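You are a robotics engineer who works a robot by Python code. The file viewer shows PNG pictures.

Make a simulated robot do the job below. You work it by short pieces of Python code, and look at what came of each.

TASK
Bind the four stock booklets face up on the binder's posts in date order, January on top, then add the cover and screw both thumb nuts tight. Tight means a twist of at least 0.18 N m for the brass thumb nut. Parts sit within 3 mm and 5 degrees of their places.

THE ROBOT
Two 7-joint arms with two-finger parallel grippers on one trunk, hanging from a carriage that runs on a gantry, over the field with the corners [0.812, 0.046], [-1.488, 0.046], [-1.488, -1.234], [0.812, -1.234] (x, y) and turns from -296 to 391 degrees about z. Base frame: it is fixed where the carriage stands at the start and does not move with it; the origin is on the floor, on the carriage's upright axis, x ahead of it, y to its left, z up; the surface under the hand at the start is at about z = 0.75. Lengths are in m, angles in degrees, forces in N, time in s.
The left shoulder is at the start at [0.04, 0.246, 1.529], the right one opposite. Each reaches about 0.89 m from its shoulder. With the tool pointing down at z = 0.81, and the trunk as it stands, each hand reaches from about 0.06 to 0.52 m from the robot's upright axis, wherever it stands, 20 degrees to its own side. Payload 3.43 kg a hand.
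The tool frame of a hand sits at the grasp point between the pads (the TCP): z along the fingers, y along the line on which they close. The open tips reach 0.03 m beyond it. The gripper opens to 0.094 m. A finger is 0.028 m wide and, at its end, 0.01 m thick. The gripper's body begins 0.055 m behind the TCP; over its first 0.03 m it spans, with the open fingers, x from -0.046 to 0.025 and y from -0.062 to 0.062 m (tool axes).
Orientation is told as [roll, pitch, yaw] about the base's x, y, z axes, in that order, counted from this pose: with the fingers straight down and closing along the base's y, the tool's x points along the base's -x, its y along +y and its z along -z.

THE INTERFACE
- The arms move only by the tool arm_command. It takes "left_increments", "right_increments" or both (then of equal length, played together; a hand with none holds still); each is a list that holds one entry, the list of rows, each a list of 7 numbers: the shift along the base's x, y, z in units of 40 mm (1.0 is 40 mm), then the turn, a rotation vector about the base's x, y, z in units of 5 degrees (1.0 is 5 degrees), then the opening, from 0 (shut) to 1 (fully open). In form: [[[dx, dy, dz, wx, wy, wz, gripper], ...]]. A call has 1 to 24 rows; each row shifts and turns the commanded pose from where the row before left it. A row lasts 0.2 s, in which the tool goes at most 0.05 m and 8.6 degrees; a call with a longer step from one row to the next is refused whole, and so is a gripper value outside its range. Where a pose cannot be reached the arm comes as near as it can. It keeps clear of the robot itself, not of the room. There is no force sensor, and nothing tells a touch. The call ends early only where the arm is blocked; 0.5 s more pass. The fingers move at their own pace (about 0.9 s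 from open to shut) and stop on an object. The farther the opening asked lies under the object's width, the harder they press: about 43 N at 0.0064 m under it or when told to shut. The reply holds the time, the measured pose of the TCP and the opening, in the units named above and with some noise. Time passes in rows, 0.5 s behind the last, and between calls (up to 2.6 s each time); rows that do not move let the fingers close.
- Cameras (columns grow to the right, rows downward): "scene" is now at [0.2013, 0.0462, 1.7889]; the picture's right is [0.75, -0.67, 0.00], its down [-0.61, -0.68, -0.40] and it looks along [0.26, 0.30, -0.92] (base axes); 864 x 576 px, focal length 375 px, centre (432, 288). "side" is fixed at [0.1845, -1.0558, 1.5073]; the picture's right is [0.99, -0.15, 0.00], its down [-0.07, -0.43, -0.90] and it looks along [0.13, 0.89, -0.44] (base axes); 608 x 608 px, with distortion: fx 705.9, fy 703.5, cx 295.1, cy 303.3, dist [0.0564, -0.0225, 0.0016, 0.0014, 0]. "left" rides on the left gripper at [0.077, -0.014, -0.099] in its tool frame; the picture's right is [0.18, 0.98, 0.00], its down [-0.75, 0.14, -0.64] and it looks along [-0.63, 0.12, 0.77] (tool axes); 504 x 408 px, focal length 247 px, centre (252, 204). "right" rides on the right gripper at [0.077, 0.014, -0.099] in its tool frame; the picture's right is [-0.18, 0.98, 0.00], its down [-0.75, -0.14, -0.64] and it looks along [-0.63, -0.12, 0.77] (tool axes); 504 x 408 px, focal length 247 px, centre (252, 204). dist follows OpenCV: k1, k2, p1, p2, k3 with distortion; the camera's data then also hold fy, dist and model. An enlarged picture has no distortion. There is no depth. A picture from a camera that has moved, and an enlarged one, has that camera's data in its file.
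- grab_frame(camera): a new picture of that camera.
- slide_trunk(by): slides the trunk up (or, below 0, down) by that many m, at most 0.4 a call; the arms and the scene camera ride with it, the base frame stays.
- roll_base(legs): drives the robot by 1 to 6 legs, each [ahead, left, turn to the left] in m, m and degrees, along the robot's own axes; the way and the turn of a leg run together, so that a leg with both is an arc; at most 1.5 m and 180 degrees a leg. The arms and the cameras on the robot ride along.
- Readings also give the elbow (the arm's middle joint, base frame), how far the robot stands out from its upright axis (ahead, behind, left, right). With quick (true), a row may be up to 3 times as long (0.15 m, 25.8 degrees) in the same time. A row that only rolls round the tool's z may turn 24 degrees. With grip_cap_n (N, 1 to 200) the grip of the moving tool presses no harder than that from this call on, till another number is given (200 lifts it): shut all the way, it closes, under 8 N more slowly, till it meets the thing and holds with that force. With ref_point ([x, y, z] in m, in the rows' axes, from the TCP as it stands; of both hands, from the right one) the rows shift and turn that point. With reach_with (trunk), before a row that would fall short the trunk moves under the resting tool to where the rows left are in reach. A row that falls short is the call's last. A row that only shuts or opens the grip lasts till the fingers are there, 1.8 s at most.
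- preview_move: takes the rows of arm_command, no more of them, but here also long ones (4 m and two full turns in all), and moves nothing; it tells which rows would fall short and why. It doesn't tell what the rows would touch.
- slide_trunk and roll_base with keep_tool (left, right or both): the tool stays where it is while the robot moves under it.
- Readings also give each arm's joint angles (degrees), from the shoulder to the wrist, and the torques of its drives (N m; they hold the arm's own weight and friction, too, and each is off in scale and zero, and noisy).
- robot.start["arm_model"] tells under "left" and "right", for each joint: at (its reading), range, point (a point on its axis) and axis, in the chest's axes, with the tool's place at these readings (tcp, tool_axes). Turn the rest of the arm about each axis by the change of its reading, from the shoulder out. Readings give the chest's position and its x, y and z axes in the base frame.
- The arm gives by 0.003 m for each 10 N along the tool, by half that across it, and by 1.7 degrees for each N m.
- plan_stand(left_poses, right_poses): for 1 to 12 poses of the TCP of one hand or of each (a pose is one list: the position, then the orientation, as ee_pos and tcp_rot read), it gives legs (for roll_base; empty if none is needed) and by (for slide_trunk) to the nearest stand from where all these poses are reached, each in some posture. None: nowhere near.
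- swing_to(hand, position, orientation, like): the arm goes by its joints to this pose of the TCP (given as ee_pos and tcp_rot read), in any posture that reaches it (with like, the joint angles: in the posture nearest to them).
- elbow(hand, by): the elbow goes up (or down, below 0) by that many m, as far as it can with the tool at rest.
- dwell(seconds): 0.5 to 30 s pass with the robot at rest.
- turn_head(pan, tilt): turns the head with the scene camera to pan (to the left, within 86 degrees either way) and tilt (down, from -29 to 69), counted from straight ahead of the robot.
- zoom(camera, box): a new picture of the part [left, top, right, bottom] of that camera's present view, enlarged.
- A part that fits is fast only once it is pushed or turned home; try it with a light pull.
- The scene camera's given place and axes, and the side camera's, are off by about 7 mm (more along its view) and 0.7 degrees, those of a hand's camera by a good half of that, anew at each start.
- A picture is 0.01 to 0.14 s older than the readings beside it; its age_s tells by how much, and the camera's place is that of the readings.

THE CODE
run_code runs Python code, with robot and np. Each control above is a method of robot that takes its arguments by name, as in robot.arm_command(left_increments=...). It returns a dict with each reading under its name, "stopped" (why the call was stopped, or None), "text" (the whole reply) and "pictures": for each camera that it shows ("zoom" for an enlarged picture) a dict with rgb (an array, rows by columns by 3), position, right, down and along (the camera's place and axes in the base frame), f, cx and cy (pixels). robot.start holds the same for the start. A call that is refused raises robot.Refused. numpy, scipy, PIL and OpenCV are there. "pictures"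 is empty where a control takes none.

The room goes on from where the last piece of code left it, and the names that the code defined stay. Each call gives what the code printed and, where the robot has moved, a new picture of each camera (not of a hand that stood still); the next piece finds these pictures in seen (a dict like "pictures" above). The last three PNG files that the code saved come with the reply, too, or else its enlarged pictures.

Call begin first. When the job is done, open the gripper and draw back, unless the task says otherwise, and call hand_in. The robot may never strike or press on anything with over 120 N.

Request:
begin()

```text
The code runs in /workdir/runs/start0.
time_s: 0.0
left_ee_pos: [0.2636, 0.2886, 1.0576]
left_tcp_rot: [0.1, 0.0, 0.0]
left_opening: 0.0939
left_joint angles: [-28.2, -2.2, 6.7, 128.2, 7.2, -100.0, -14.1]
left_joint torques: [1.5, 0.74, -0.02, 9.04, 0.0, 0.02, -0.02]
left_elbow: [-0.0934, 0.2395, 1.2165]
right_ee_pos: [0.5335, 0.015, 1.0473]
right_tcp_rot: [-0.1, 0.0, -0.1]
right_opening: 0.0942
right_joint angles: [27.1, -13.5, -24.4, 62.5, -1.3, -92.6, 29.0]
right_joint torques: [17.1, -8.52, 0.07, 7.6, 0.15, -0.07, -0.05]
right_elbow: [0.2159, -0.1549, 1.2519]
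trunk travel left (down, up): [-0.682, 0.099]
robot x, y, heading: [-0.0023, -0.0021, 0.2]
stands out: [0.586, 0.158, 0.352, 0.315]
chest position: [-0.0004, 0.0002, 1.5293]
chest axes: [[1.0, 0.0, 0.0], [0.0, 1.0, 0.0], [0.0, 0.0, 1.0]]
head pan, tilt: [48.2, 66.6]
at 0 s; pictures: scene, right, left, side
```

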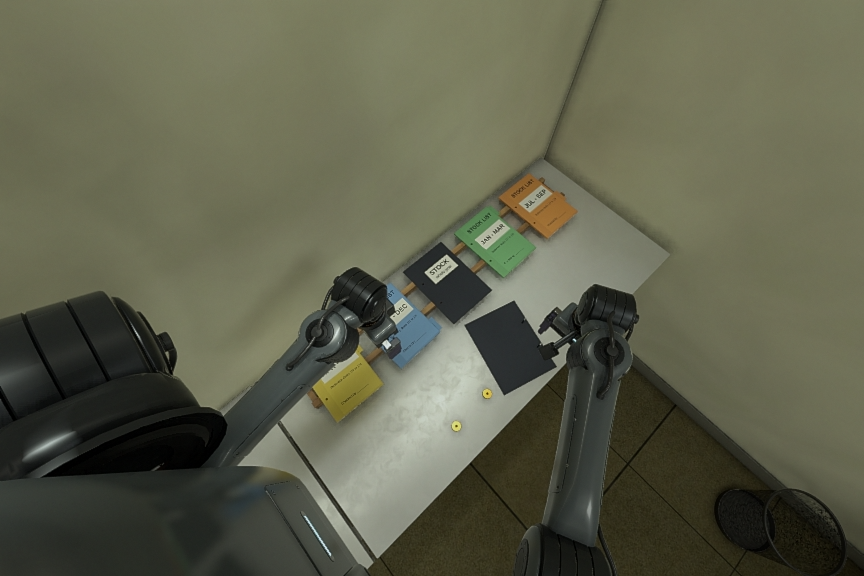

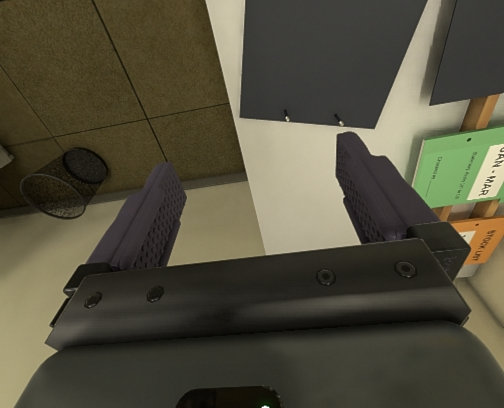

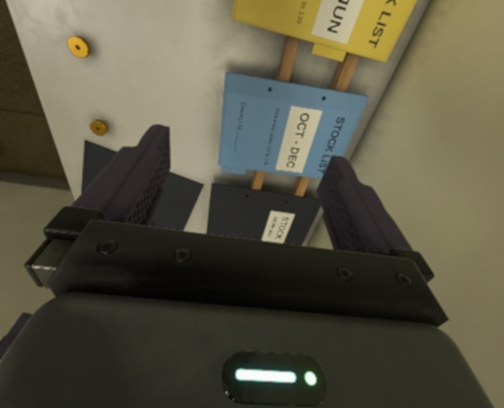

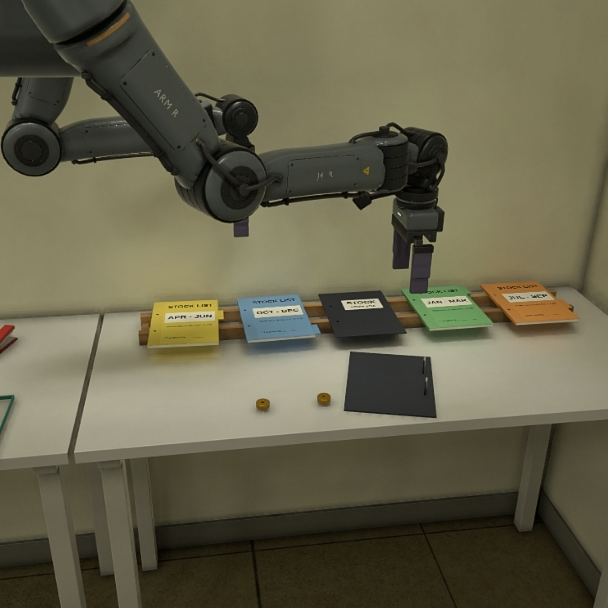

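```python
import json
print(robot.start.keys())
print(robot.start['arm_model'])
for k,v in robot.start['pictures'].items():
    print(k,{a:b for a,b in v.items() if a!='rgb'})
from PIL import Image
def save(p,name):
    Image.fromarray(p['rgb'] if isinstance(p,dict) else p).save(name)
r=robot.zoom(camera='side',box=[120,260,360,440]); save(r['pictures']['zoom'],'a.png'); print(r['text'])
r=robot.zoom(camera='side',box=[320,260,600,440]); save(r['pictures']['zoom'],'b.png')
r=robot.zoom(camera='scene',box=[420,280,600,440]); save(r['pictures']['zoom'],'c.png')
```

```text
dict_keys(['stopped', 'text', 'time_s', 'left_ee_pos', 'left_tcp_rot', 'left_opening', 'left_joint angles', 'left_joint torques', 'left_elbow', 'right_ee_pos', 'right_tcp_rot', 'right_opening', 'right_joint angles', 'right_joint torques', 'right_elbow', 'trunk travel left (down, up)', 'robot x, y, heading', 'stands out', 'chest position', 'chest axes', 'head pan, tilt', 'pictures', 'arm_model'])
{'left': {'at': [-28.19, -2.18, 6.72, 128.17, 7.24, -100.01, -14.07], 'range': [[-66.0, 170.0], [-23.0, 147.0], [-147.0, 147.0], [2.0, 144.0], [-84.0, 84.0], [-115.0, 115.0], [-172.0, 172.0]], 'point': [[0.04, 0.1732, 0.0], [0.04, 0.2462, 0.0], [-0.008, 0.2423, -0.0895], [-0.0926, 0.2369, -0.3132], [0.1895, 0.2709, -0.2952], [0.2642, 0.2896, -0.2816], [0.2642, 0.2896, -0.3366]], 'axis': [[0.0, -1.0, 0.0], [0.8814, 0.0, -0.4723], [0.472, 0.0381, 0.8808], [0.1209, -0.9924, -0.0219], [-0.1686, -0.0423, 0.9848], [0.2432, -0.97, 0.0], [0.0, 0.0, 1.0]], 'slides': [False, False, False, False, False, False, False], 'tcp': [0.2642, 0.2896, -0.4716], 'tool_axes': [[-1.0, 0.0, 0.0], [0.0, 1.0, 0.0], [0.0, 0.0, -1.0]]}, 'right': {'at': [27.08, -13.47, -24.37, 62.55, -1.33, -92.57, 28.98], 'range': [[-66.0, 170.0], [-23.0, 147.0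], [-147.0, 147.0], [2.0, 144.0], [-84.0, 84.0], [-115.0, 115.0], [-172.0, 172.0]], 'point': [[0.04, -0.1732, 0.0], [0.04, -0.2462, 0.0], [0.085, -0.2225, -0.088], [0.214, -0.1547, -0.2777], [0.4657, -0.0228, -0.2963], [0.534, 0.015, -0.2928], [0.534, 0.015, -0.3478]], 'axis': [[0.0, -1.0, 0.0], [-0.8904, 0.0, -0.4553], [0.4427, 0.2329, -0.8659], [0.464, -0.8858, -0.001], [0.0392, 0.0217, -0.999], [0.4845, -0.8748, 0.0], [0.0, 0.0, -1.0]], 'slides': [False, False, False, False, False, False, False], 'tcp': [0.534, 0.015, -0.4828], 'tool_axes': [[-1.0, 0.0001, 0.0], [0.0001, 1.0, 0.0], [0.0, 0.0, -1.0]]}}
scene {'position': array([0.2013, 0.0462, 1.7889]), 'right': array([ 0.7455, -0.6665,  0.    ]), 'down': array([-0.6116, -0.6841, -0.3974]), 'along': array([ 0.2648,  0.2962, -0.9177]), 'f': 375.3, 'cx': 432.0, 'cy': 288.0, 'age_s': 0.043}
right {'position': array([0.4578, 0.028 , 1.1453]), 'right': array([ 1.832e-01,  9.831e-01, -2.000e-04]), 'down': array([ 0.7534, -0.1402,  0.6425]), 'along': array([ 0.6317, -0.1178, -0.7663]), 'f': 246.9, 'cx': 252.0, 'cy': 204.0, 'age_s': 0.041}
left {'position': array([0.1867, 0.2749, 1.1553]), 'right': array([-0.1844,  0.9828, -0.0012]), 'down': array([0.753 , 0.142 , 0.6425]), 'along': array([ 0.6317,  0.1176, -0.7663]), 'f': 246.9, 'cx': 252.0, 'cy': 204.0, 'age_s': 0.053}
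side {'position': array([ 0.1845, -1.0558,  1.5073]), 'right': array([ 0.9888, -0.1491,  0.    ]), 'down': array([-0.0654, -0.4337, -0.8987]), 'along': array([ 0.134 ,  0.8886, -0.4386]), 'f': 705.9, 'cx': 295.1, 'cy': 303.3, 'fy': 703.5, 'dist': array([ 0.0564, -0.0225,  0.0016,  0.0014,  0.    ]), 'model': 'radial', 'age_s': 0.042}
2.54 times; it has an f, cx and cy of its own
at 0 s; pictures: a.png, b.png, c.png
```

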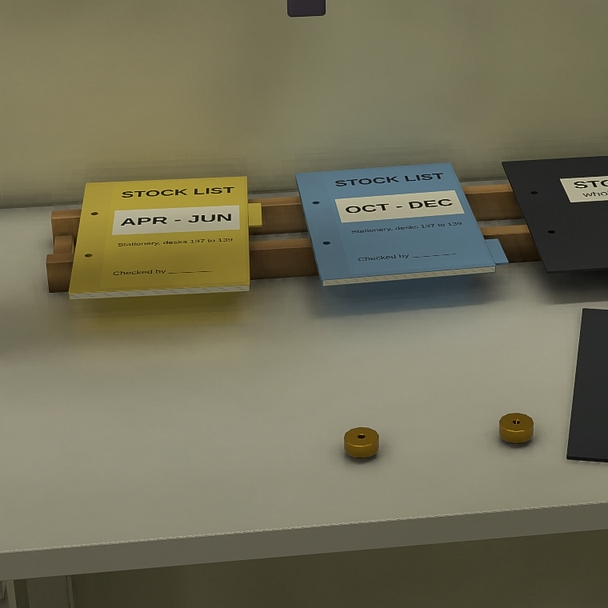

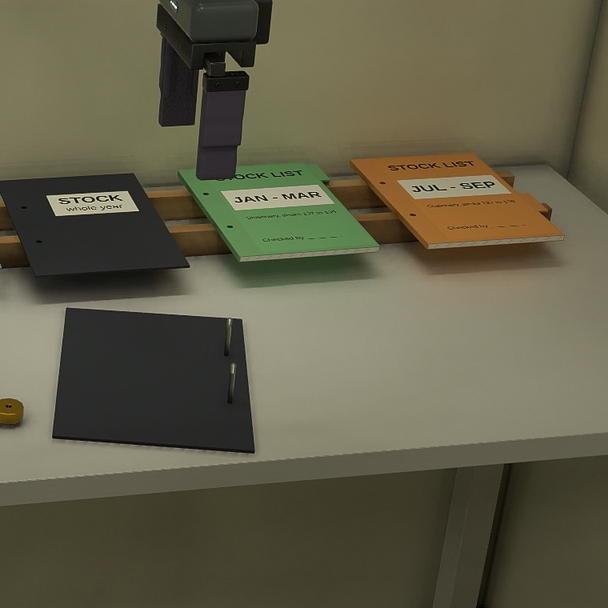

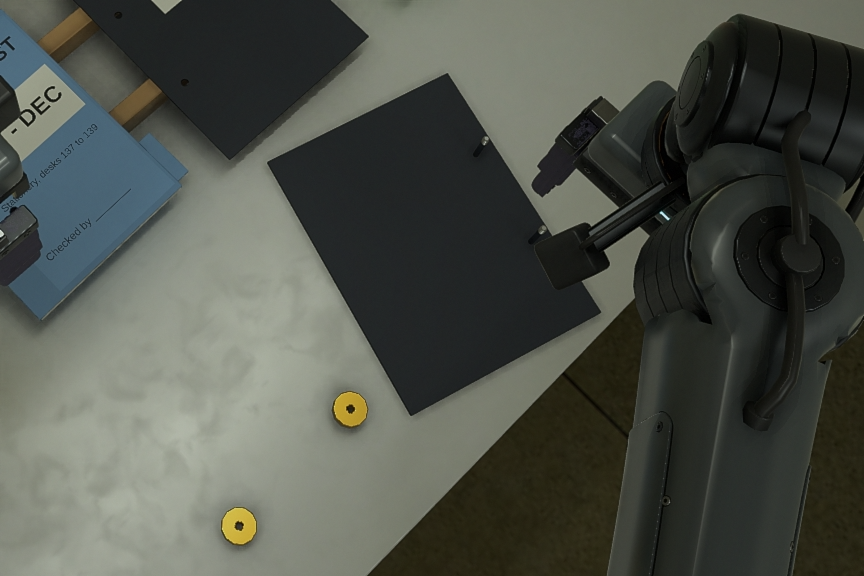

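```python
import cv2
from scipy.spatial.transform import Rotation as Rot
np.set_printoptions(precision=4,suppress=True,linewidth=150)
def ray(p,u,v):
    if 'dist' in p and p.get('dist') is not None:
        K=np.array([[p['f'],0,p['cx']],[0,p.get('fy',p['f']),p['cy']],[0,0,1]])
        x,y=cv2.undistortPoints(np.array([[[u,v]]],float),K,np.array(p['dist']))[0,0]
    else:
        x=(u-p['cx'])/p['f']; y=(v-p['cy'])/p.get('fy',p['f'])
    d=np.array(p['right'])*x+np.array(p['down'])*y+np.array(p['along'])
    return np.array(p['position']),d/np.linalg.norm(d)
def onz(p,u,v,z):
    o,d=ray(p,u,v); return o+d*(z-o[2])/d[2]
def proj(p,X):
    d=np.array(X)-p['position']
    x=d@p['right']/(d@p['along']); y=d@p['down']/(d@p['along'])
    if 'dist' in p and p.get('dist') is not None:
        k1,k2,p1,p2,k3=p['dist']; r2=x*x+y*y; s=1+k1*r2+k2*r2*r2
        x,y=x*s+2*p1*x*y+p2*(r2+2*x*x), y*s+p1*(r2+2*y*y)+2*p2*x*y
    return np.array([p['cx']+p['f']*x,p['cy']+p.get('fy',p['f'])*y])
def tri(obs):
    A=np.zeros((3,3));b=np.zeros(3)
    for p,u,v in obs:
        o,d=ray(p,u,v);M=np.eye(3)-np.outer(d,d);A+=M;b+=M@o
    X=np.linalg.solve(A,b)
    res=[np.linalg.norm(np.cross(X-ray(p,u,v)[0],ray(p,u,v)[1])) for p,u,v in obs]
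    return X,np.array(res)
S=robot.start['pictures']
sc,sd=S['scene'],S['side']
for n,a,b in [('nut1',(456,426),(263,402)),('nut2',(487,394),(323,397)),('binder FL',(506,395),(345,410)),('binder BL',(465,324),(350,352)),('binder BR',(515,301),(431,357)),('binder FR',(556,367),(437,416)),
 ('yel FL',(337,422),(147,344)),('yel FR',(383,386),(219,342)),('blue FL',(402,369),(246,340)),('cov FL',(453,324),(338,337)),('cov FR',(491,290),(407,332)),('cov BL',(403,271),(318,293)),('cov BR',(441,242),(381,290)),('or FL',(548,238),(517,323)),('or FR',(577,210),(580,319)),('or BL',(500,198),(481,284)),('or BR',(529,174),(537,282)),('table corner BR',(545,158),(583,286))]:
    print(n,*tri([(sc,*a),(sd,*b)]))
print(onz(sc,670,254,.75),onz(sc,378,558,.75),onz(sc,545,158,.75),onz(sc,278,420,.75))
```

```text
nut1 [0.2881 0.0481 0.7606] [0.0021 0.0021]
nut2 [0.4039 0.0514 0.7582] [0.0011 0.0011]
binder FL [0.4404 0.0157 0.7496] [0.0003 0.0003]
binder BL [0.4984 0.2341 0.7447] [0.0003 0.0003]
binder BR [0.6612 0.1862 0.7453] [0.0021 0.0021]
binder FR [ 0.6017 -0.0249  0.7471] [0.0024 0.0024]
yel FL [0.0696 0.2543 0.7896] [0.0024 0.0024]
yel FR [0.2144 0.247  0.7856] [0.0054 0.0054]
blue FL [0.2755 0.2481 0.785 ] [0.001 0.001]
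cov FL [0.47   0.2514 0.7732] [0.0052 0.0052]
cov FR [0.6249 0.2537 0.7717] [0.0044 0.0044]
cov BL [0.4685 0.4724 0.7763] [0.0028 0.0028]
cov BR [0.6242 0.472  0.773 ] [0.0045 0.0045]
or FL [0.8815 0.2593 0.7722] [0.0018 0.0018]
or FR [1.0353 0.2675 0.7667] [0.0013 0.0013]
or BL [0.8788 0.4649 0.7752] [0.0032 0.0032]
or BR [1.0295 0.4716 0.7674] [0.003 0.003]
table corner BR [1.1658 0.498  0.7308] [0.0102 0.0102]
[ 1.1357 -0.0298  0.75  ] [-0.0425 -0.0402  0.75  ] [1.1351 0.489  0.75  ] [-0.0504  0.3695  0.75  ]
at 0 s; pictures: none, as the robot has not moved
```

```python
Z={}
r=robot.zoom(camera='side',box=[360,180,470,300]); Z['grip']=r['pictures']['zoom']; save(Z['grip'],'a.png')
r=robot.zoom(camera='side',box=[340,330,450,430]); Z['bind']=r['pictures']['zoom'];save(Z['bind'],'b.png')
r=robot.zoom(camera='side',box=[130,280,240,370]); Z['yel']=r['pictures']['zoom'];save(Z['yel'],'c.png')
```

```text
at 0 s; pictures: a.png, b.png, c.png
```

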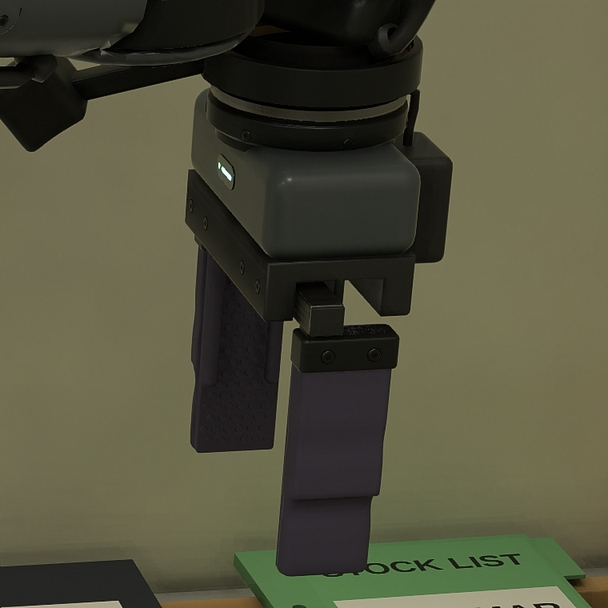

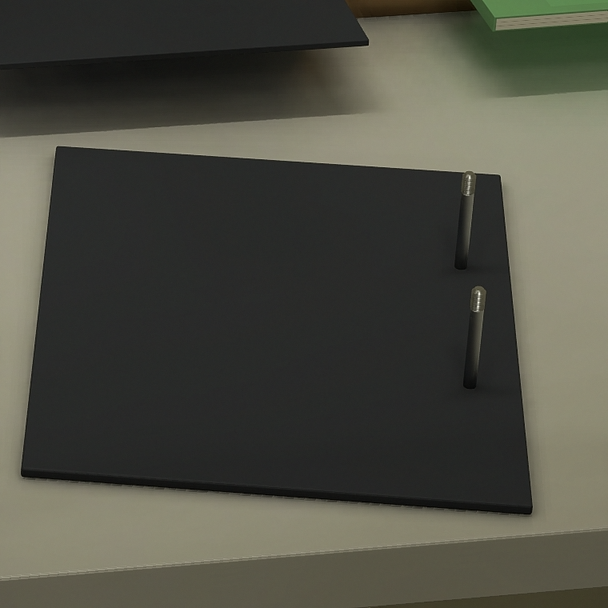

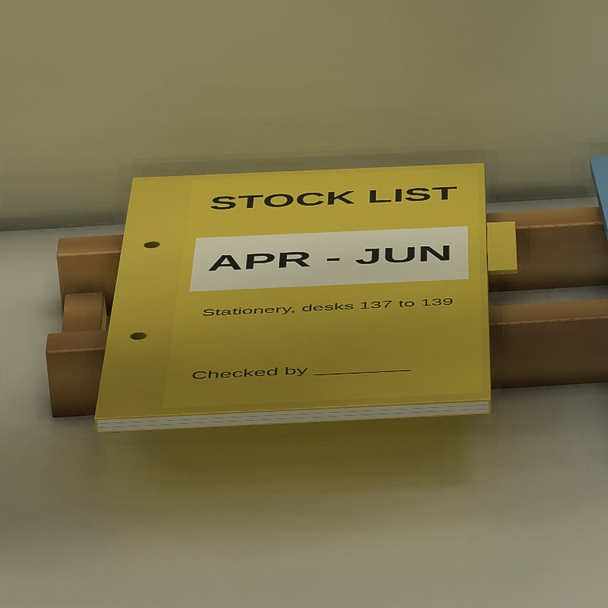

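```python
R0=np.diag([-1.,1,-1])
def rpy2R(r): return Rot.from_euler('xyz',r,degrees=True).as_matrix()@R0
def R2rpy(R): return Rot.from_matrix(R@R0.T).as_euler('xyz',degrees=True)
for i in range(4):
    r=robot.grab_frame(camera='right'); print(r['text'][:300]); p=r['pictures']['right']; print(p['position'],p['along'])
r=robot.dwell(seconds=0.5); print(r['text'])
for i in range(5):
    r=robot.dwell(seconds=0.5); print(r['right_ee_pos'],r['right_tcp_rot'],r['right_joint angles'],r['chest position'],r['right_joint torques'])
r=robot.arm_command(right_increments=[[[0,0,0,0,0,0,0.0]]]); print(r['right_opening'], r['pictures'].keys())
r=robot.zoom(camera='side',box=[360,180,470,300]); Z['grip2']=r['pictures']['zoom']; save(Z['grip2'],'a.png')
```

```text
taken
[0.4578 0.028  1.1453] [ 0.6317 -0.1178 -0.7663]
taken
[0.4578 0.028  1.1453] [ 0.6317 -0.1178 -0.7663]
taken
[0.4578 0.028  1.1453] [ 0.6317 -0.1178 -0.7663]
taken
[0.4578 0.028  1.1453] [ 0.6317 -0.1178 -0.7663]
time_s: 0.5
left_ee_pos: [0.2637, 0.2886, 1.0576]
left_tcp_rot: [0.1, 0.0, 0.0]
left_opening: 0.0939
left_joint angles: [-28.2, -2.2, 6.7, 128.2, 7.2, -100.0, -14.1]
left_joint torques: [1.48, 0.65, -0.12, 9.17, -0.01, -0.02, -0.03]
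left_elbow: [-0.0934, 0.2395, 1.2165]
right_ee_pos: [0.5336, 0.0151, 1.0474]
right_tcp_rot: [-0.1, 0.0, -0.1]
right_opening: 0.0942
right_joint angles: [27.1, -13.5, -24.4, 62.6, -1.3, -92.6, 29.0]
right_joint torques: [16.61, -8.25, 0.3, 6.82, 0.08, -0.02, 0.04]
right_elbow: [0.2159, -0.1549, 1.2519]
trunk travel left (down, up): [-0.682, 0.099]
robot x, y, heading: [-0.0023, -0.0021, 0.2]
stands out: [0.586, 0.158, 0.352, 0.315]
chest position: [-0.0004, 0.0002, 1.5293]
chest axes: [[1.0, 0.0, 0.0], [0.0, 1.0, 0.0], [0.0, 0.0, 1.0]]
head pan, tilt: [48.2, 66.6]
[0.5335, 0.015, 1.0473] [-0.1, 0.0, -0.1] [27.1, -13.5, -24.4, 62.5, -1.3, -92.6, 29.0] [-0.0004, 0.0002, 1.5293] [16.64, -8.07, 0.1, 7.12, 0.06, 0.06, 0.06]
[0.5335, 0.015, 1.0473] [-0.1, 0.0, -0.1] [27.1, -13.5, -24.4, 62.5, -1.3, -92.6, 29.0] [-0.0004, 0.0002, 1.5293] [17.04, -7.65, -0.36, 6.71, 0.08, -0.07, -0.07]
[0.5335, 0.015, 1.0473] [-0.1, 0.0, -0.1] [27.1, -13.5, -24.4, 62.5, -1.3, -92.6, 29.0] [-0.0004, 0.0002, 1.5293] [17.07, -8.36, 0.07, 7.42, -0.04, -0.08, -0.03]
[0.5335, 0.015, 1.0473] [-0.1, 0.0, -0.1] [27.1, -13.5, -24.4, 62.5, -1.3, -92.6, 29.0] [-0.0004, 0.0002, 1.5293] [17.21, -8.36, -0.09, 7.08, -0.02, -0.1, -0.07]
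[0.5335, 0.015, 1.0473] [-0.1, 0.0, -0.1] [27.1, -13.5, -24.4, 62.5, -1.3, -92.6, 29.0] [-0.0004, 0.0002, 1.5293] [17.24, -8.15, -0.03, 7.15, 0.15, -0.09, 0.02]
0.0 dict_keys([])
at 5 s; pictures: scene, right, side, a.png
```

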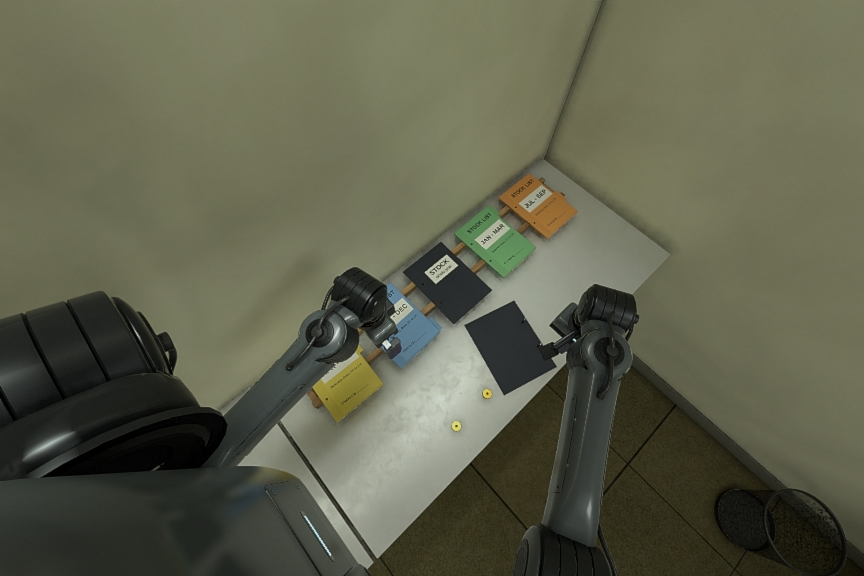

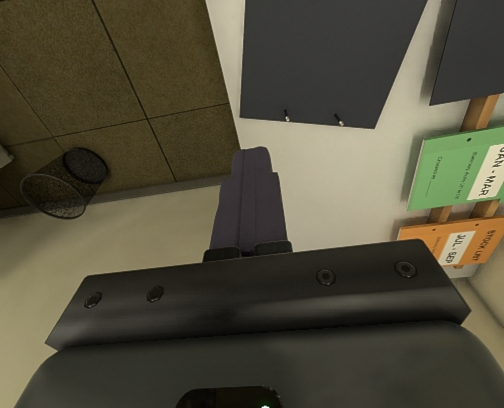

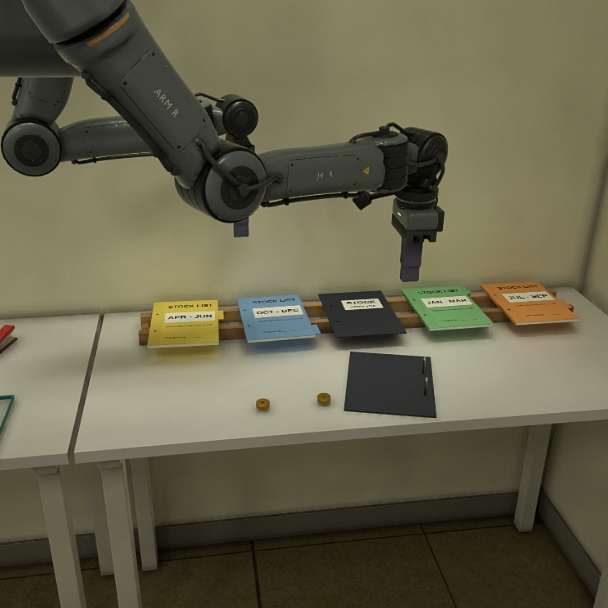

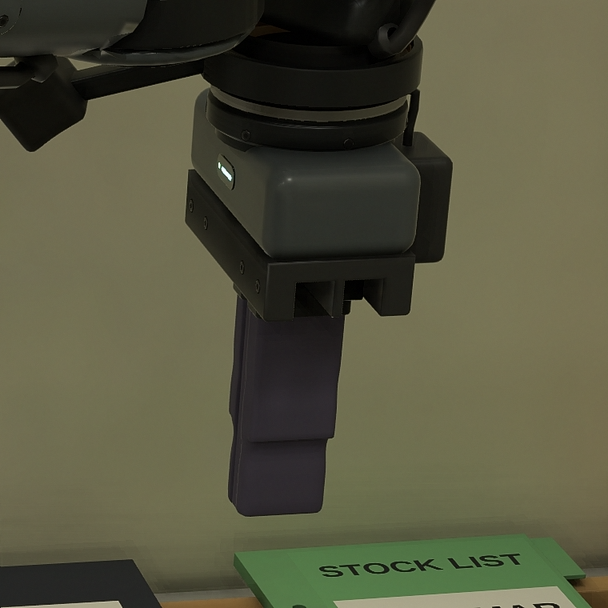

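```python
st=robot.dwell(seconds=0.5)
def pose(h,s=None):
    s=s or st
    return np.array(s[h+'_ee_pos']),rpy2R(s[h+'_tcp_rot'])
p=seen['right']; P,R=pose('right')
print('cam in tool',R.T@(p['position']-P),R.T@p['right'],R.T@p['down'],R.T@p['along'])
def ontoolx(p,P,R,u,v,x):
    o,d=ray(p,u,v);o=R.T@(o-P);d=R.T@d
    return o+d*(x-o[0])/d[0]
for uv in [(87,275),(423,238),(46,343),(470,315)]:
    print(uv,ontoolx(p,P,R,*uv,0.025))
for uv in [(233,150),(266,147),(230,173),(273,170),(221,182),(281,173),(211,248),(286,240),(203,252),(292,243)]:
    print(uv,ontoolx(p,P,R,*uv,0.014))
r=robot.zoom(camera='right',box=[170,130,330,270]); save(r['pictures']['zoom'],'a.png')
print({a:b for a,b in r['pictures']['zoom'].items() if a!='rgb'}, r['pictures']['zoom']['rgb'].shape)
```

```text
cam in tool [ 0.0756  0.0127 -0.098 ] [-0.1815  0.9834 -0.0015] [-0.7535 -0.14   -0.6424] [-0.6319 -0.1154  0.7665]
(87, 275) [ 0.025  -0.0439 -0.0575]
(423, 238) [ 0.025   0.0448 -0.0582]
(46, 343) [ 0.025  -0.0441 -0.0753]
(470, 315) [ 0.025   0.0436 -0.0767]
(233, 150) [ 0.014  -0.0091  0.0253]
(266, 147) [0.014  0.0091 0.0224]
(230, 173) [ 0.014  -0.0092  0.0022]
(273, 170) [ 0.014   0.0113 -0.0011]
(221, 182) [ 0.014  -0.013  -0.0043]
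(281, 173) [ 0.014   0.0147 -0.0046]
(211, 248) [ 0.014  -0.0127 -0.0434]
(286, 240) [ 0.014   0.0127 -0.044 ]
(203, 252) [ 0.014  -0.0153 -0.0447]
(292, 243) [ 0.014   0.0144 -0.0455]
{'position': array([0.4579, 0.028 , 1.1453]), 'right': array([ 0.1832,  0.9831, -0.0002]), 'down': array([ 0.7533, -0.1403,  0.6426]), 'along': array([ 0.6317, -0.1178, -0.7663]), 'f': 719.6, 'cx': 257.8, 'cy': 215.7, 'age_s': 0.034} (408, 504, 3)
at 5 s; pictures: scene, side, a.png
```

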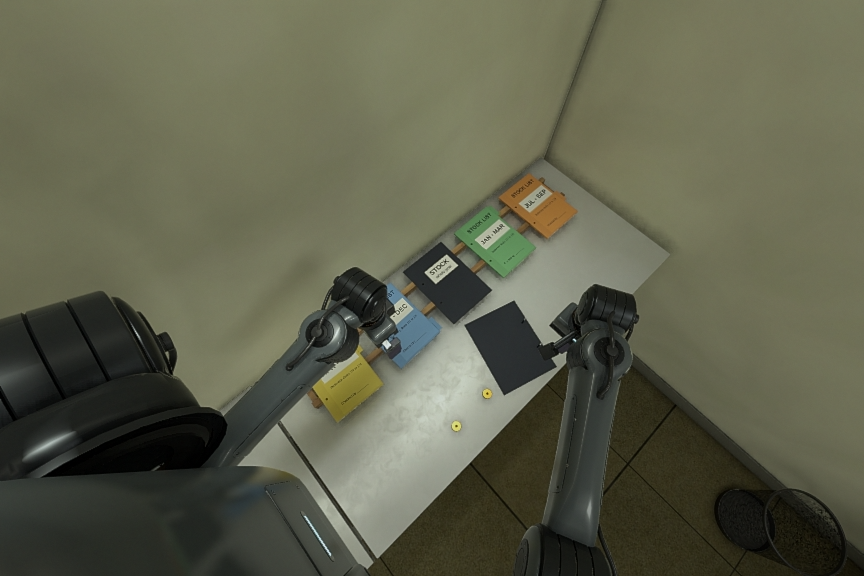

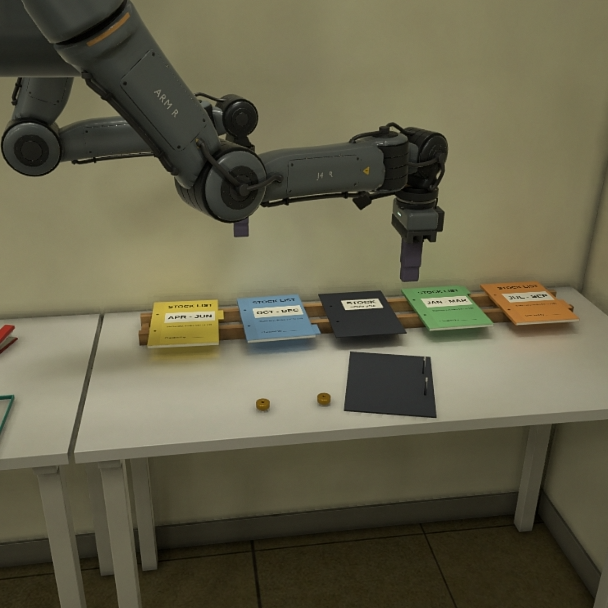

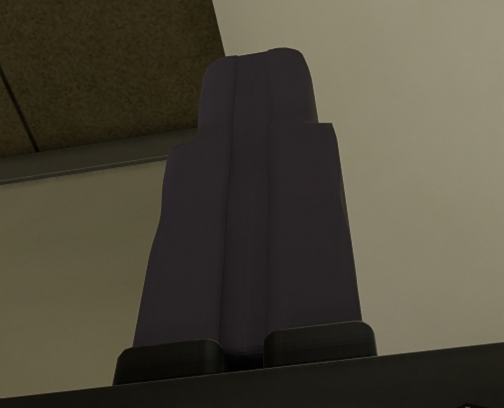

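```python
G={'left':1.0,'right':0.0}
def upd(r):
    global st
    st=r
    if r.get('stopped'): print('STOPPED:',r['stopped'])
    return r
def show(h=None):
    for k in ([h] if h else ['left','right']):
        print(k,st[k+'_ee_pos'],st[k+'_tcp_rot'],'op',st[k+'_opening'],'q',st[k+'_joint angles'],'elb',st[k+'_elbow'])
    if not h: print('base',st['robot x, y, heading'],'chest',st['chest position'],'t',st['time_s'])
def mkrows(dp,rv,g0,g1,n):
    return [[*(np.array(dp)/n/0.04),*(np.array(rv)/n/5),float(g0+(g1-g0)*(i+1)/n)] for i in range(n)]
def nrows(dp,rv,v,w): return max(1,int(np.ceil(max(np.linalg.norm(dp)/v,np.linalg.norm(rv)/w)-1e-9)))
def send(rows,**kw):
    n=len(next(iter(rows.values())))
    for i in range(0,n,24):
        r=upd(robot.arm_command(**{h+'_increments':[[list(map(float,x)) for x in rr[i:i+24]]] for h,rr in rows.items()},**kw))
        for h,rr in rows.items(): G[h]=rr[i:i+24][-1][6]
        if r['stopped']: print(r['text'][:600]); return r
    return r
def rel(h,dp=(0,0,0),rv=(0,0,0),g=None,v=0.025,w=6,n=None,**kw):
    n=n or nrows(dp,rv,v,w)
    return send({h:mkrows(dp,rv,G[h],G[h] if g is None else g,n)},**kw)
def delta(h,P=None,R=None):
    p,r=pose(h)
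    dp=np.zeros(3) if P is None else np.array(P)-p
    rv=np.zeros(3) if R is None else Rot.from_matrix(R@r.T).as_rotvec(degrees=True)
    return dp,rv
def goto(h,P=None,R=None,**kw):
    dp,rv=delta(h,P,R); return rel(h,dp,rv,**kw)
def prev(h,P=None,R=None,n=12):
    dp,rv=delta(h,P,R)
    r=robot.preview_move(**{h+'_increments':[[list(map(float,x)) for x in mkrows(dp,rv,G[h],G[h],n)]]}); print(r['text']); return r
def grip(h,g,**kw):
    G[h]=g
    return send({h:[[0,0,0,0,0,0,g]]},**kw)
def base_to(x,y,hd,**kw):
    bx,by,bh=st['robot x, y, heading']; c=st['chest position']; bx,by=c[0],c[1]
    a=np.radians(bh); d=np.array([x-bx,y-by])
    legs=[]
    if np.linalg.norm(d)>0.002: legs.append([float(d[0]*np.cos(a)+d[1]*np.sin(a)),float(-d[0]*np.sin(a)+d[1]*np.cos(a)),0])
    if abs(hd-bh)>0.6: legs.append([0,0,float(hd-bh)])
    if legs: return upd(robot.roll_base(legs=legs,**kw))
goto('right',[0.33,-0.2,1.06],R0,g=1.0); show()
base_to(0.45,-0.35,90); show()
upd(robot.turn_head(pan=0,tilt=60));
```

```text
left [0.2639, 0.2888, 1.0576] [0.1, 0.0, 0.0] op 0.0939 q [-28.2, -2.2, 6.7, 128.2, 7.2, -100.0, -14.1] elb [-0.0934, 0.2395, 1.2165]
right [0.3303, -0.1998, 1.0608] [0.3, -0.2, 0.1] op 0.0937 q [-16.5, 0.4, -6.3, 120.2, -4.8, -103.6, 10.8] elb [-0.0267, -0.2445, 1.1945]
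base [-0.0023, -0.0021, 0.2] chest [-0.0003, 0.0003, 1.5293] t 8.0
left [0.1756, -0.0746, 1.057] [0.0, 0.0, 88.1] op 0.0939 q [-28.2, -2.2, 6.7, 128.2, 7.2, -100.0, -14.1] elb [0.2196, -0.4319, 1.2139]
right [0.6688, -0.0247, 1.0614] [0.2, 0.0, 88.3] op 0.0937 q [-16.4, 0.5, -6.4, 120.1, -4.8, -103.7, 10.9] elb [0.7041, -0.3813, 1.1941]
base [0.4505, -0.3476, 88.1] chest [0.4578, -0.3479, 1.5285] t 15.0
at 17 s; pictures: scene, right, left, side
```

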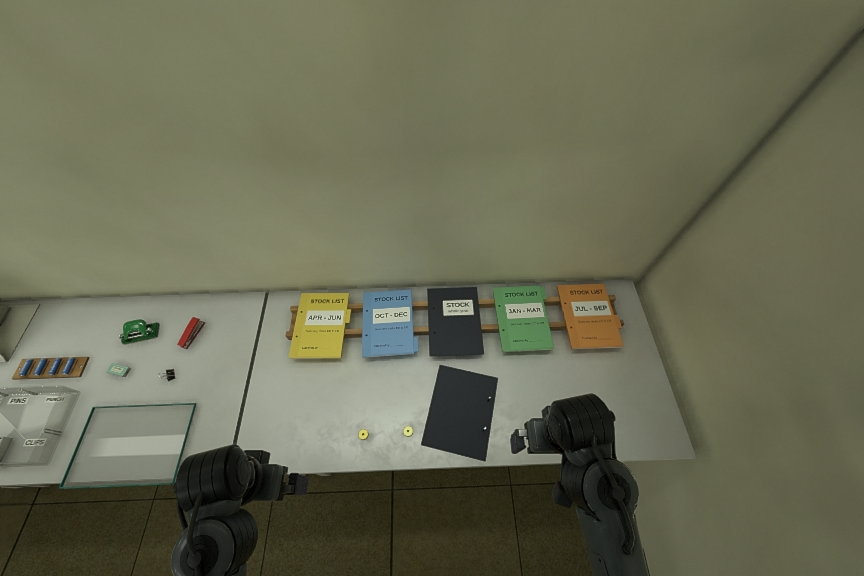

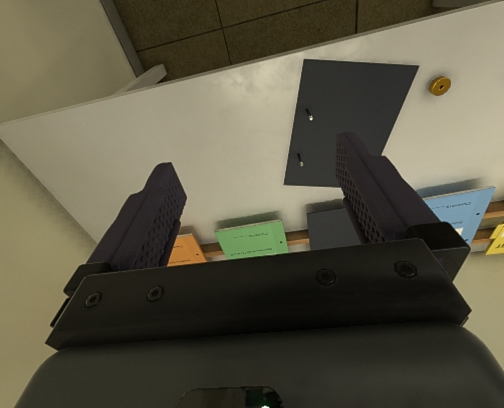

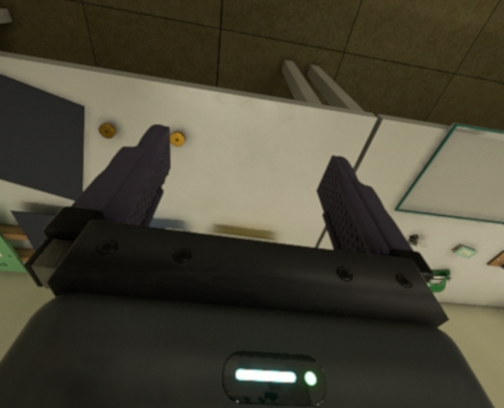

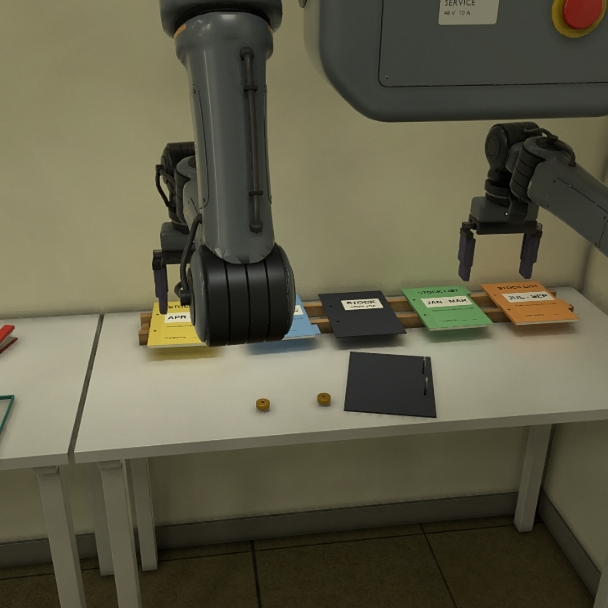

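```python
from scipy.optimize import least_squares
AM=robot.start['arm_model']
def fk_chest(h,q,pts=False):
    m=AM[h]; T=np.eye(4); out=[]
    for i in range(7):
        a=np.array(m['axis'][i]);a=a/np.linalg.norm(a);p=np.array(m['point'][i])
        out.append(T[:3,:3]@p+T[:3,3])
        Rr=Rot.from_rotvec(a*np.radians(q[i]-m['at'][i])).as_matrix()
        Ti=np.eye(4);Ti[:3,:3]=Rr;Ti[:3,3]=p-Rr@p
        T=T@Ti
    P=T[:3,:3]@np.array(m['tcp'])+T[:3,3]; R=T[:3,:3]@np.array(m['tool_axes']).T
    return (P,R,np.array(out)) if pts else (P,R)
def chest(s=None):
    s=s or st
    return np.array(s['chest position']),np.array(s['chest axes']).T
def Rz(a): return Rot.from_euler('z',a,degrees=True).as_matrix()
def Rx(a): return Rot.from_euler('x',a,degrees=True).as_matrix()
def Ry(a): return Rot.from_euler('y',a,degrees=True).as_matrix()
def fk(h,q,ch=None):
    c,C=ch or chest(); P,R,pts=fk_chest(h,q,True); return c+C@P,C@R,(C@pts.T).T+c
for h in ['left','right']:
    P,R,pts=fk(h,st[h+'_joint angles']); print(P,R2rpy(R),st[h+'_ee_pos'],st[h+'_tcp_rot'],pts[3],st[h+'_elbow'])
print(st['chest axes'])
def ik(h,P,R,ch=None,q0=None,tries=8,seed=0):
    ch=ch or chest(); rg=np.array(AM[h]['range']); mid=rg.mean(1); half=(rg[:,1]-rg[:,0])/2
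    rng=np.random.default_rng(seed); sols=[]
    def f(q):
        p,r,_=fk(h,q,ch)
        return np.r_[(p-P)*1000,Rot.from_matrix(r@R.T).as_rotvec()*300,((q-mid)/half)**3*1.0]
    starts=([np.clip(q0,rg[:,0]+1,rg[:,1]-1)] if q0 is not None else [])+[mid+half*rng.uniform(-.7,.7,7) for _ in range(tries)]
    for s in starts:
        o=least_squares(f,s,bounds=(rg[:,0],rg[:,1]),max_nfev=60)
        err=np.linalg.norm(o.fun[:6]); marg=np.min(np.minimum(o.x-rg[:,0],rg[:,1]-o.x))
        if err<1 and not any(np.abs(o.x-x[0]).max()<8 for x in sols): sols.append((o.x,marg,fk(h,o.x,ch)[2][3]))
    sols.sort(key=lambda x:-x[1])
    return sols
def toolR(head,tilt,camside):
    # tool z at heading 'head' (deg), pitched down by tilt; jaws close vertically; camside=+1: camera to the left of the pointing direction
    z=np.array([np.cos(np.radians(head))*np.cos(np.radians(tilt)),np.sin(np.radians(head))*np.cos(np.radians(tilt)),-np.sin(np.radians(tilt))])
    x=camside*np.array([-np.sin(np.radians(head)),np.cos(np.radians(head)),0])
    return np.c_[x,np.cross(z,x),z]
def pr(sols):
    for q,m,e in sols[:3]: print('   ',np.round(q),'marg',round(m),'elbow',e)
ch=(np.array([0.5,-0.40,1.25]),Rz(90))
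for cs in (1,-1):
    print('cs',cs)
    print('R pick');pr(ik('right',np.array([0.55,0.26,0.80]),toolR(90,12,cs),(np.array([0.35,-0.25,1.25]),Rz(90))))
    print('R handover');pr(ik('right',np.array([0.60,-0.0,0.98]),toolR(180,0,cs),ch))
    print('L handover');pr(ik('left',np.array([0.40,-0.0,0.98]),toolR(0,0,cs),ch))
    print('L place');pr(ik('left',np.array([0.52,0.0,0.78]),toolR(74,0,cs),ch))
```

```text
[ 0.1766 -0.0749  1.057 ] [-0.0142 -0.0286 88.1625] [0.1755, -0.0746, 1.057] [0.0, 0.0, 88.1] [ 0.2182 -0.4332  1.2153] [0.2196, -0.4319, 1.2139]
[ 0.6682 -0.0242  1.0602] [ 0.2184 -0.1715 88.2873] [0.6686, -0.0247, 1.0613] [0.2, 0.0, 88.3] [ 0.7024 -0.3813  1.1947] [0.7041, -0.3813, 1.1941]
[[0.0307, 0.9995, 0.0], [-0.9995, 0.0307, 0.0], [0.0, 0.0, 1.0]]
cs 1
R pick
    [ -9.  20. -31.  98.  31.  -9. 106.] marg 43 elbow [ 0.6955 -0.2366  0.9256]
    [-13.  13. -22.  99.  22.  -7.  99.] marg 36 elbow [ 0.6582 -0.2576  0.9189]
R handover
    [ 15.  50. -33. 108. -43.  38. 125.] marg 36 elbow [ 0.9948 -0.2732  1.0346]
L handover
    [ 18.  52. -38. 109. -38.  39. -53.] marg 35 elbow [-0.003  -0.2685  1.0465]
    [ 24.  57. -48. 109. -29.  41. -49.] marg 35 elbow [-0.0164 -0.258   1.0701]
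    [ 32.  60. -60. 110. -20.  42. -45.] marg 34 elbow [-0.0259 -0.2457  1.0935]
L place
    [ -6.  10. -60.  84.  46.  13. -78.] marg 33 elbow [ 0.2217 -0.3821  0.912 ]
    [-15.   4. -46.  87.  31.  19. -88.] marg 27 elbow [ 0.2516 -0.4276  0.9165]
cs -1
R pick
    [ -4.  27. -43.  97.  40. -13. -67.] marg 44 elbow [ 0.731  -0.2065  0.9376]
    [-10.  19. -30.  98.  30.  -9. -75.] marg 42 elbow [ 0.6919 -0.239   0.9248]
    [-14.  11. -20.  99.  20.  -6. -82.] marg 34 elbow [ 0.649  -0.2616  0.9179]
R handover
    [ 17.  52. -37. 109. -39.  39. -54.] marg 35 elbow [ 1.0013 -0.2696  1.0438]
    [ 24.  57. -48. 109. -29.  41. -49.] marg 35 elbow [ 1.0162 -0.2581  1.0698]
    [ 32.  60. -60. 110. -20.  42. -45.] marg 34 elbow [ 1.0259 -0.2457  1.0935]
L handover
    [ 15.  50. -33. 108. -44.  38. 125.] marg 36 elbow [ 0.0068 -0.2739  1.0324]
L place
    [-10.   8. -55.  85.  41.  15.  99.] marg 31 elbow [ 0.231  -0.3993  0.9128]
    [-14.   5. -47.  86.  32.  18.  93.] marg 28 elbow [ 0.2478 -0.4231  0.9157]
    [  61.  -12. -147.   82.  -59. -113.  -70.] marg 0 elbow [ 0.3388 -0.0844  1.0694]
at 17 s; pictures: none, as the robot has not moved
```

```python
def zoomat(cam,X,half,p=None):
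    p=p or robot.grab_frame(camera=cam)['pictures'][cam]
    u,v=proj(p,X); H,W=p['rgb'].shape[:2]
    hw=half*W/H
    u=np.clip(u,hw,W-hw); v=np.clip(v,half,H-half)
    return robot.zoom(camera=cam,box=[float(u-hw),float(v-half),float(u+hw),float(v+half)])['pictures']['zoom']
def grab(cam): return robot.grab_frame(camera=cam)['pictures'][cam]
upd(robot.slide_trunk(by=-0.10)); show()
base_to(0.40,-0.20,90); show()
goto('right',[0.50,0.25,0.95],rpy2R([0,0,90])); show('right')
z=zoomat('scene',[0.45,0.25,0.78],90); save(z,'a.png')
```

```text
left [0.1752, -0.0746, 0.9575] [0.0, 0.0, 88.1] op 0.0939 q [-28.2, -2.2, 6.8, 128.2, 7.0, -100.0, -13.9] elb [0.2173, -0.4339, 1.1171]
right [0.6674, -0.0229, 0.9609] [0.2, -0.1, 88.3] op 0.0937 q [-16.4, 0.5, -6.5, 120.2, -4.7, -103.7, 10.9] elb [0.7026, -0.3799, 1.0976]
base [0.4505, -0.3476, 88.1] chest [0.4585, -0.3476, 1.4287] t 18.3
left [0.1099, 0.0632, 0.9576] [0.0, -0.1, 90.1] op 0.0939 q [-28.1, -2.3, 6.8, 128.1, 7.0, -100.0, -14.0] elb [0.1644, -0.2905, 1.116]
right [0.5992, 0.1292, 0.9611] [0.3, -0.2, 90.0] op 0.0937 q [-16.4, 0.5, -6.4, 120.0, -4.7, -103.6, 10.9] elb [0.6435, -0.2253, 1.0961]
base [0.4001, -0.2022, 90.1] chest [0.4, -0.1994, 1.4297] t 20.4
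right [0.5, 0.2494, 0.951] [0.1, 0.1, 90.0] op 0.0937 q [6.9, -3.0, -18.2, 94.3, -3.0, -101.9, 21.4] elb [0.6196, -0.0931, 1.0965]
at 22 s; pictures: scene, right, left, side, a.png
```

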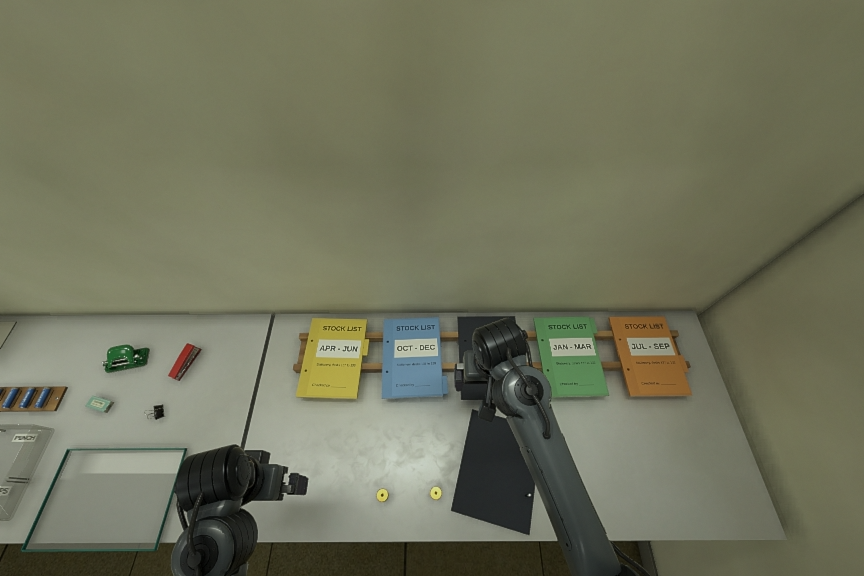

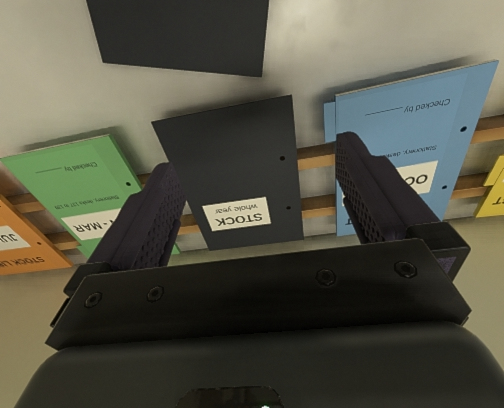

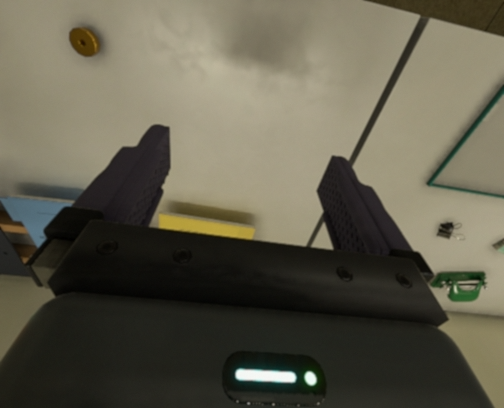

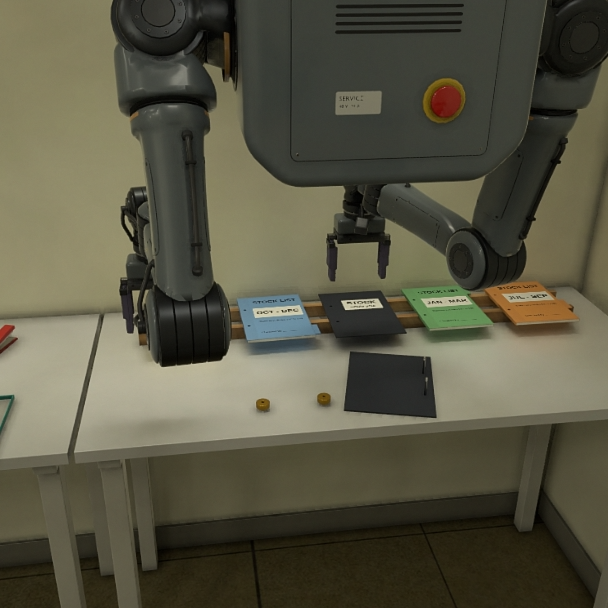

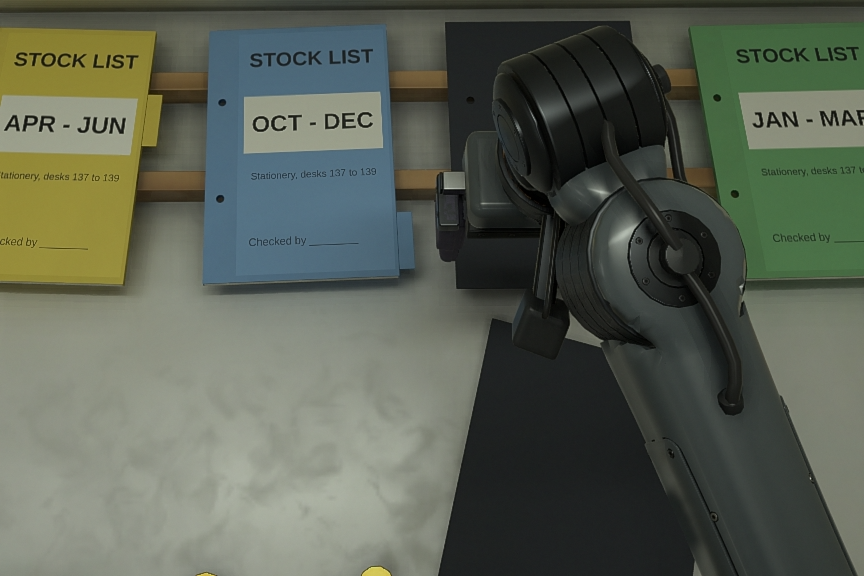

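```python
sp=seen['scene']; za=z
F={}
F['b1']=onz(za,220,198,0.79);F['b2']=onz(za,222,102,0.79);F['g1']=onz(za,735,193,0.79);F['g2']=onz(za,717,97,0.79);F['c2']=onz(za,470,100,0.786)
F['c1']=F['c2']+[0,-0.08,0]
F['n1']=onz(sp,382,494,0.762);F['n2']=onz(sp,436,493,0.762);F['p1']=onz(sp,529,495,0.8)
F['p2']=F['p1']+0.08*np.array([np.cos(np.radians(74)),np.sin(np.radians(74)),0])
print(F)
VIEWS=[]
def visible(p,X):
    if (np.array(X)-p['position'])@p['along']<0.03: return False
    u,v=proj(p,X); return 8<u<496 and 8<v<270
def snap(h='right',keys=None,half=34):
    p=grab(h); d={'h':h,'full':p,'st':st,'z':{}}
    for k,X in F.items():
        if (keys is None or k in keys) and visible(p,X) and np.linalg.norm(X-p['position'])<0.5: d['z'][k]=zoomat(h,X,half,p)
    VIEWS.append(d); return d
def sheet(items,name,cols=4,size=(378,306)):
    n=len(items); rows=(n+cols-1)//cols; im=np.zeros((rows*size[1],cols*size[0],3),np.uint8)
    for i,(lab,a) in enumerate(items):
        a=cv2.resize(a['rgb'] if isinstance(a,dict) else a,size,interpolation=cv2.INTER_AREA).copy()
        cv2.putText(a,str(lab),(4,16),cv2.FONT_HERSHEY_SIMPLEX,0.55,(255,60,60),2)
        im[i//cols*size[1]:(i//cols+1)*size[1],i%cols*size[0]:(i%cols+1)*size[0]]=a
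    save(im,name)
snap()
goto('right',[0.40,0.30,0.93],rpy2R([0,0,90])); snap()
goto('right',[0.56,0.10,0.90],rpy2R([0,0,90])); snap()
sheet([(f'{i}{k}',z) for i,d in enumerate(VIEWS) for k,z in d['z'].items()],'a.png')
```

```text
{'b1': array([0.2874, 0.316 , 0.79  ]), 'b2': array([0.2842, 0.3952, 0.79  ]), 'g1': array([0.686 , 0.3206, 0.79  ]), 'g2': array([0.6836, 0.4002, 0.79  ]), 'c2': array([0.4844, 0.3989, 0.786 ]), 'c1': array([0.4844, 0.3189, 0.786 ]), 'n1': array([0.2898, 0.0512, 0.762 ]), 'n2': array([0.4077, 0.0533, 0.762 ]), 'p1': array([0.602, 0.049, 0.8  ]), 'p2': array([0.624 , 0.1259, 0.8   ])}
at 26 s; pictures: scene, right, side, a.png
```

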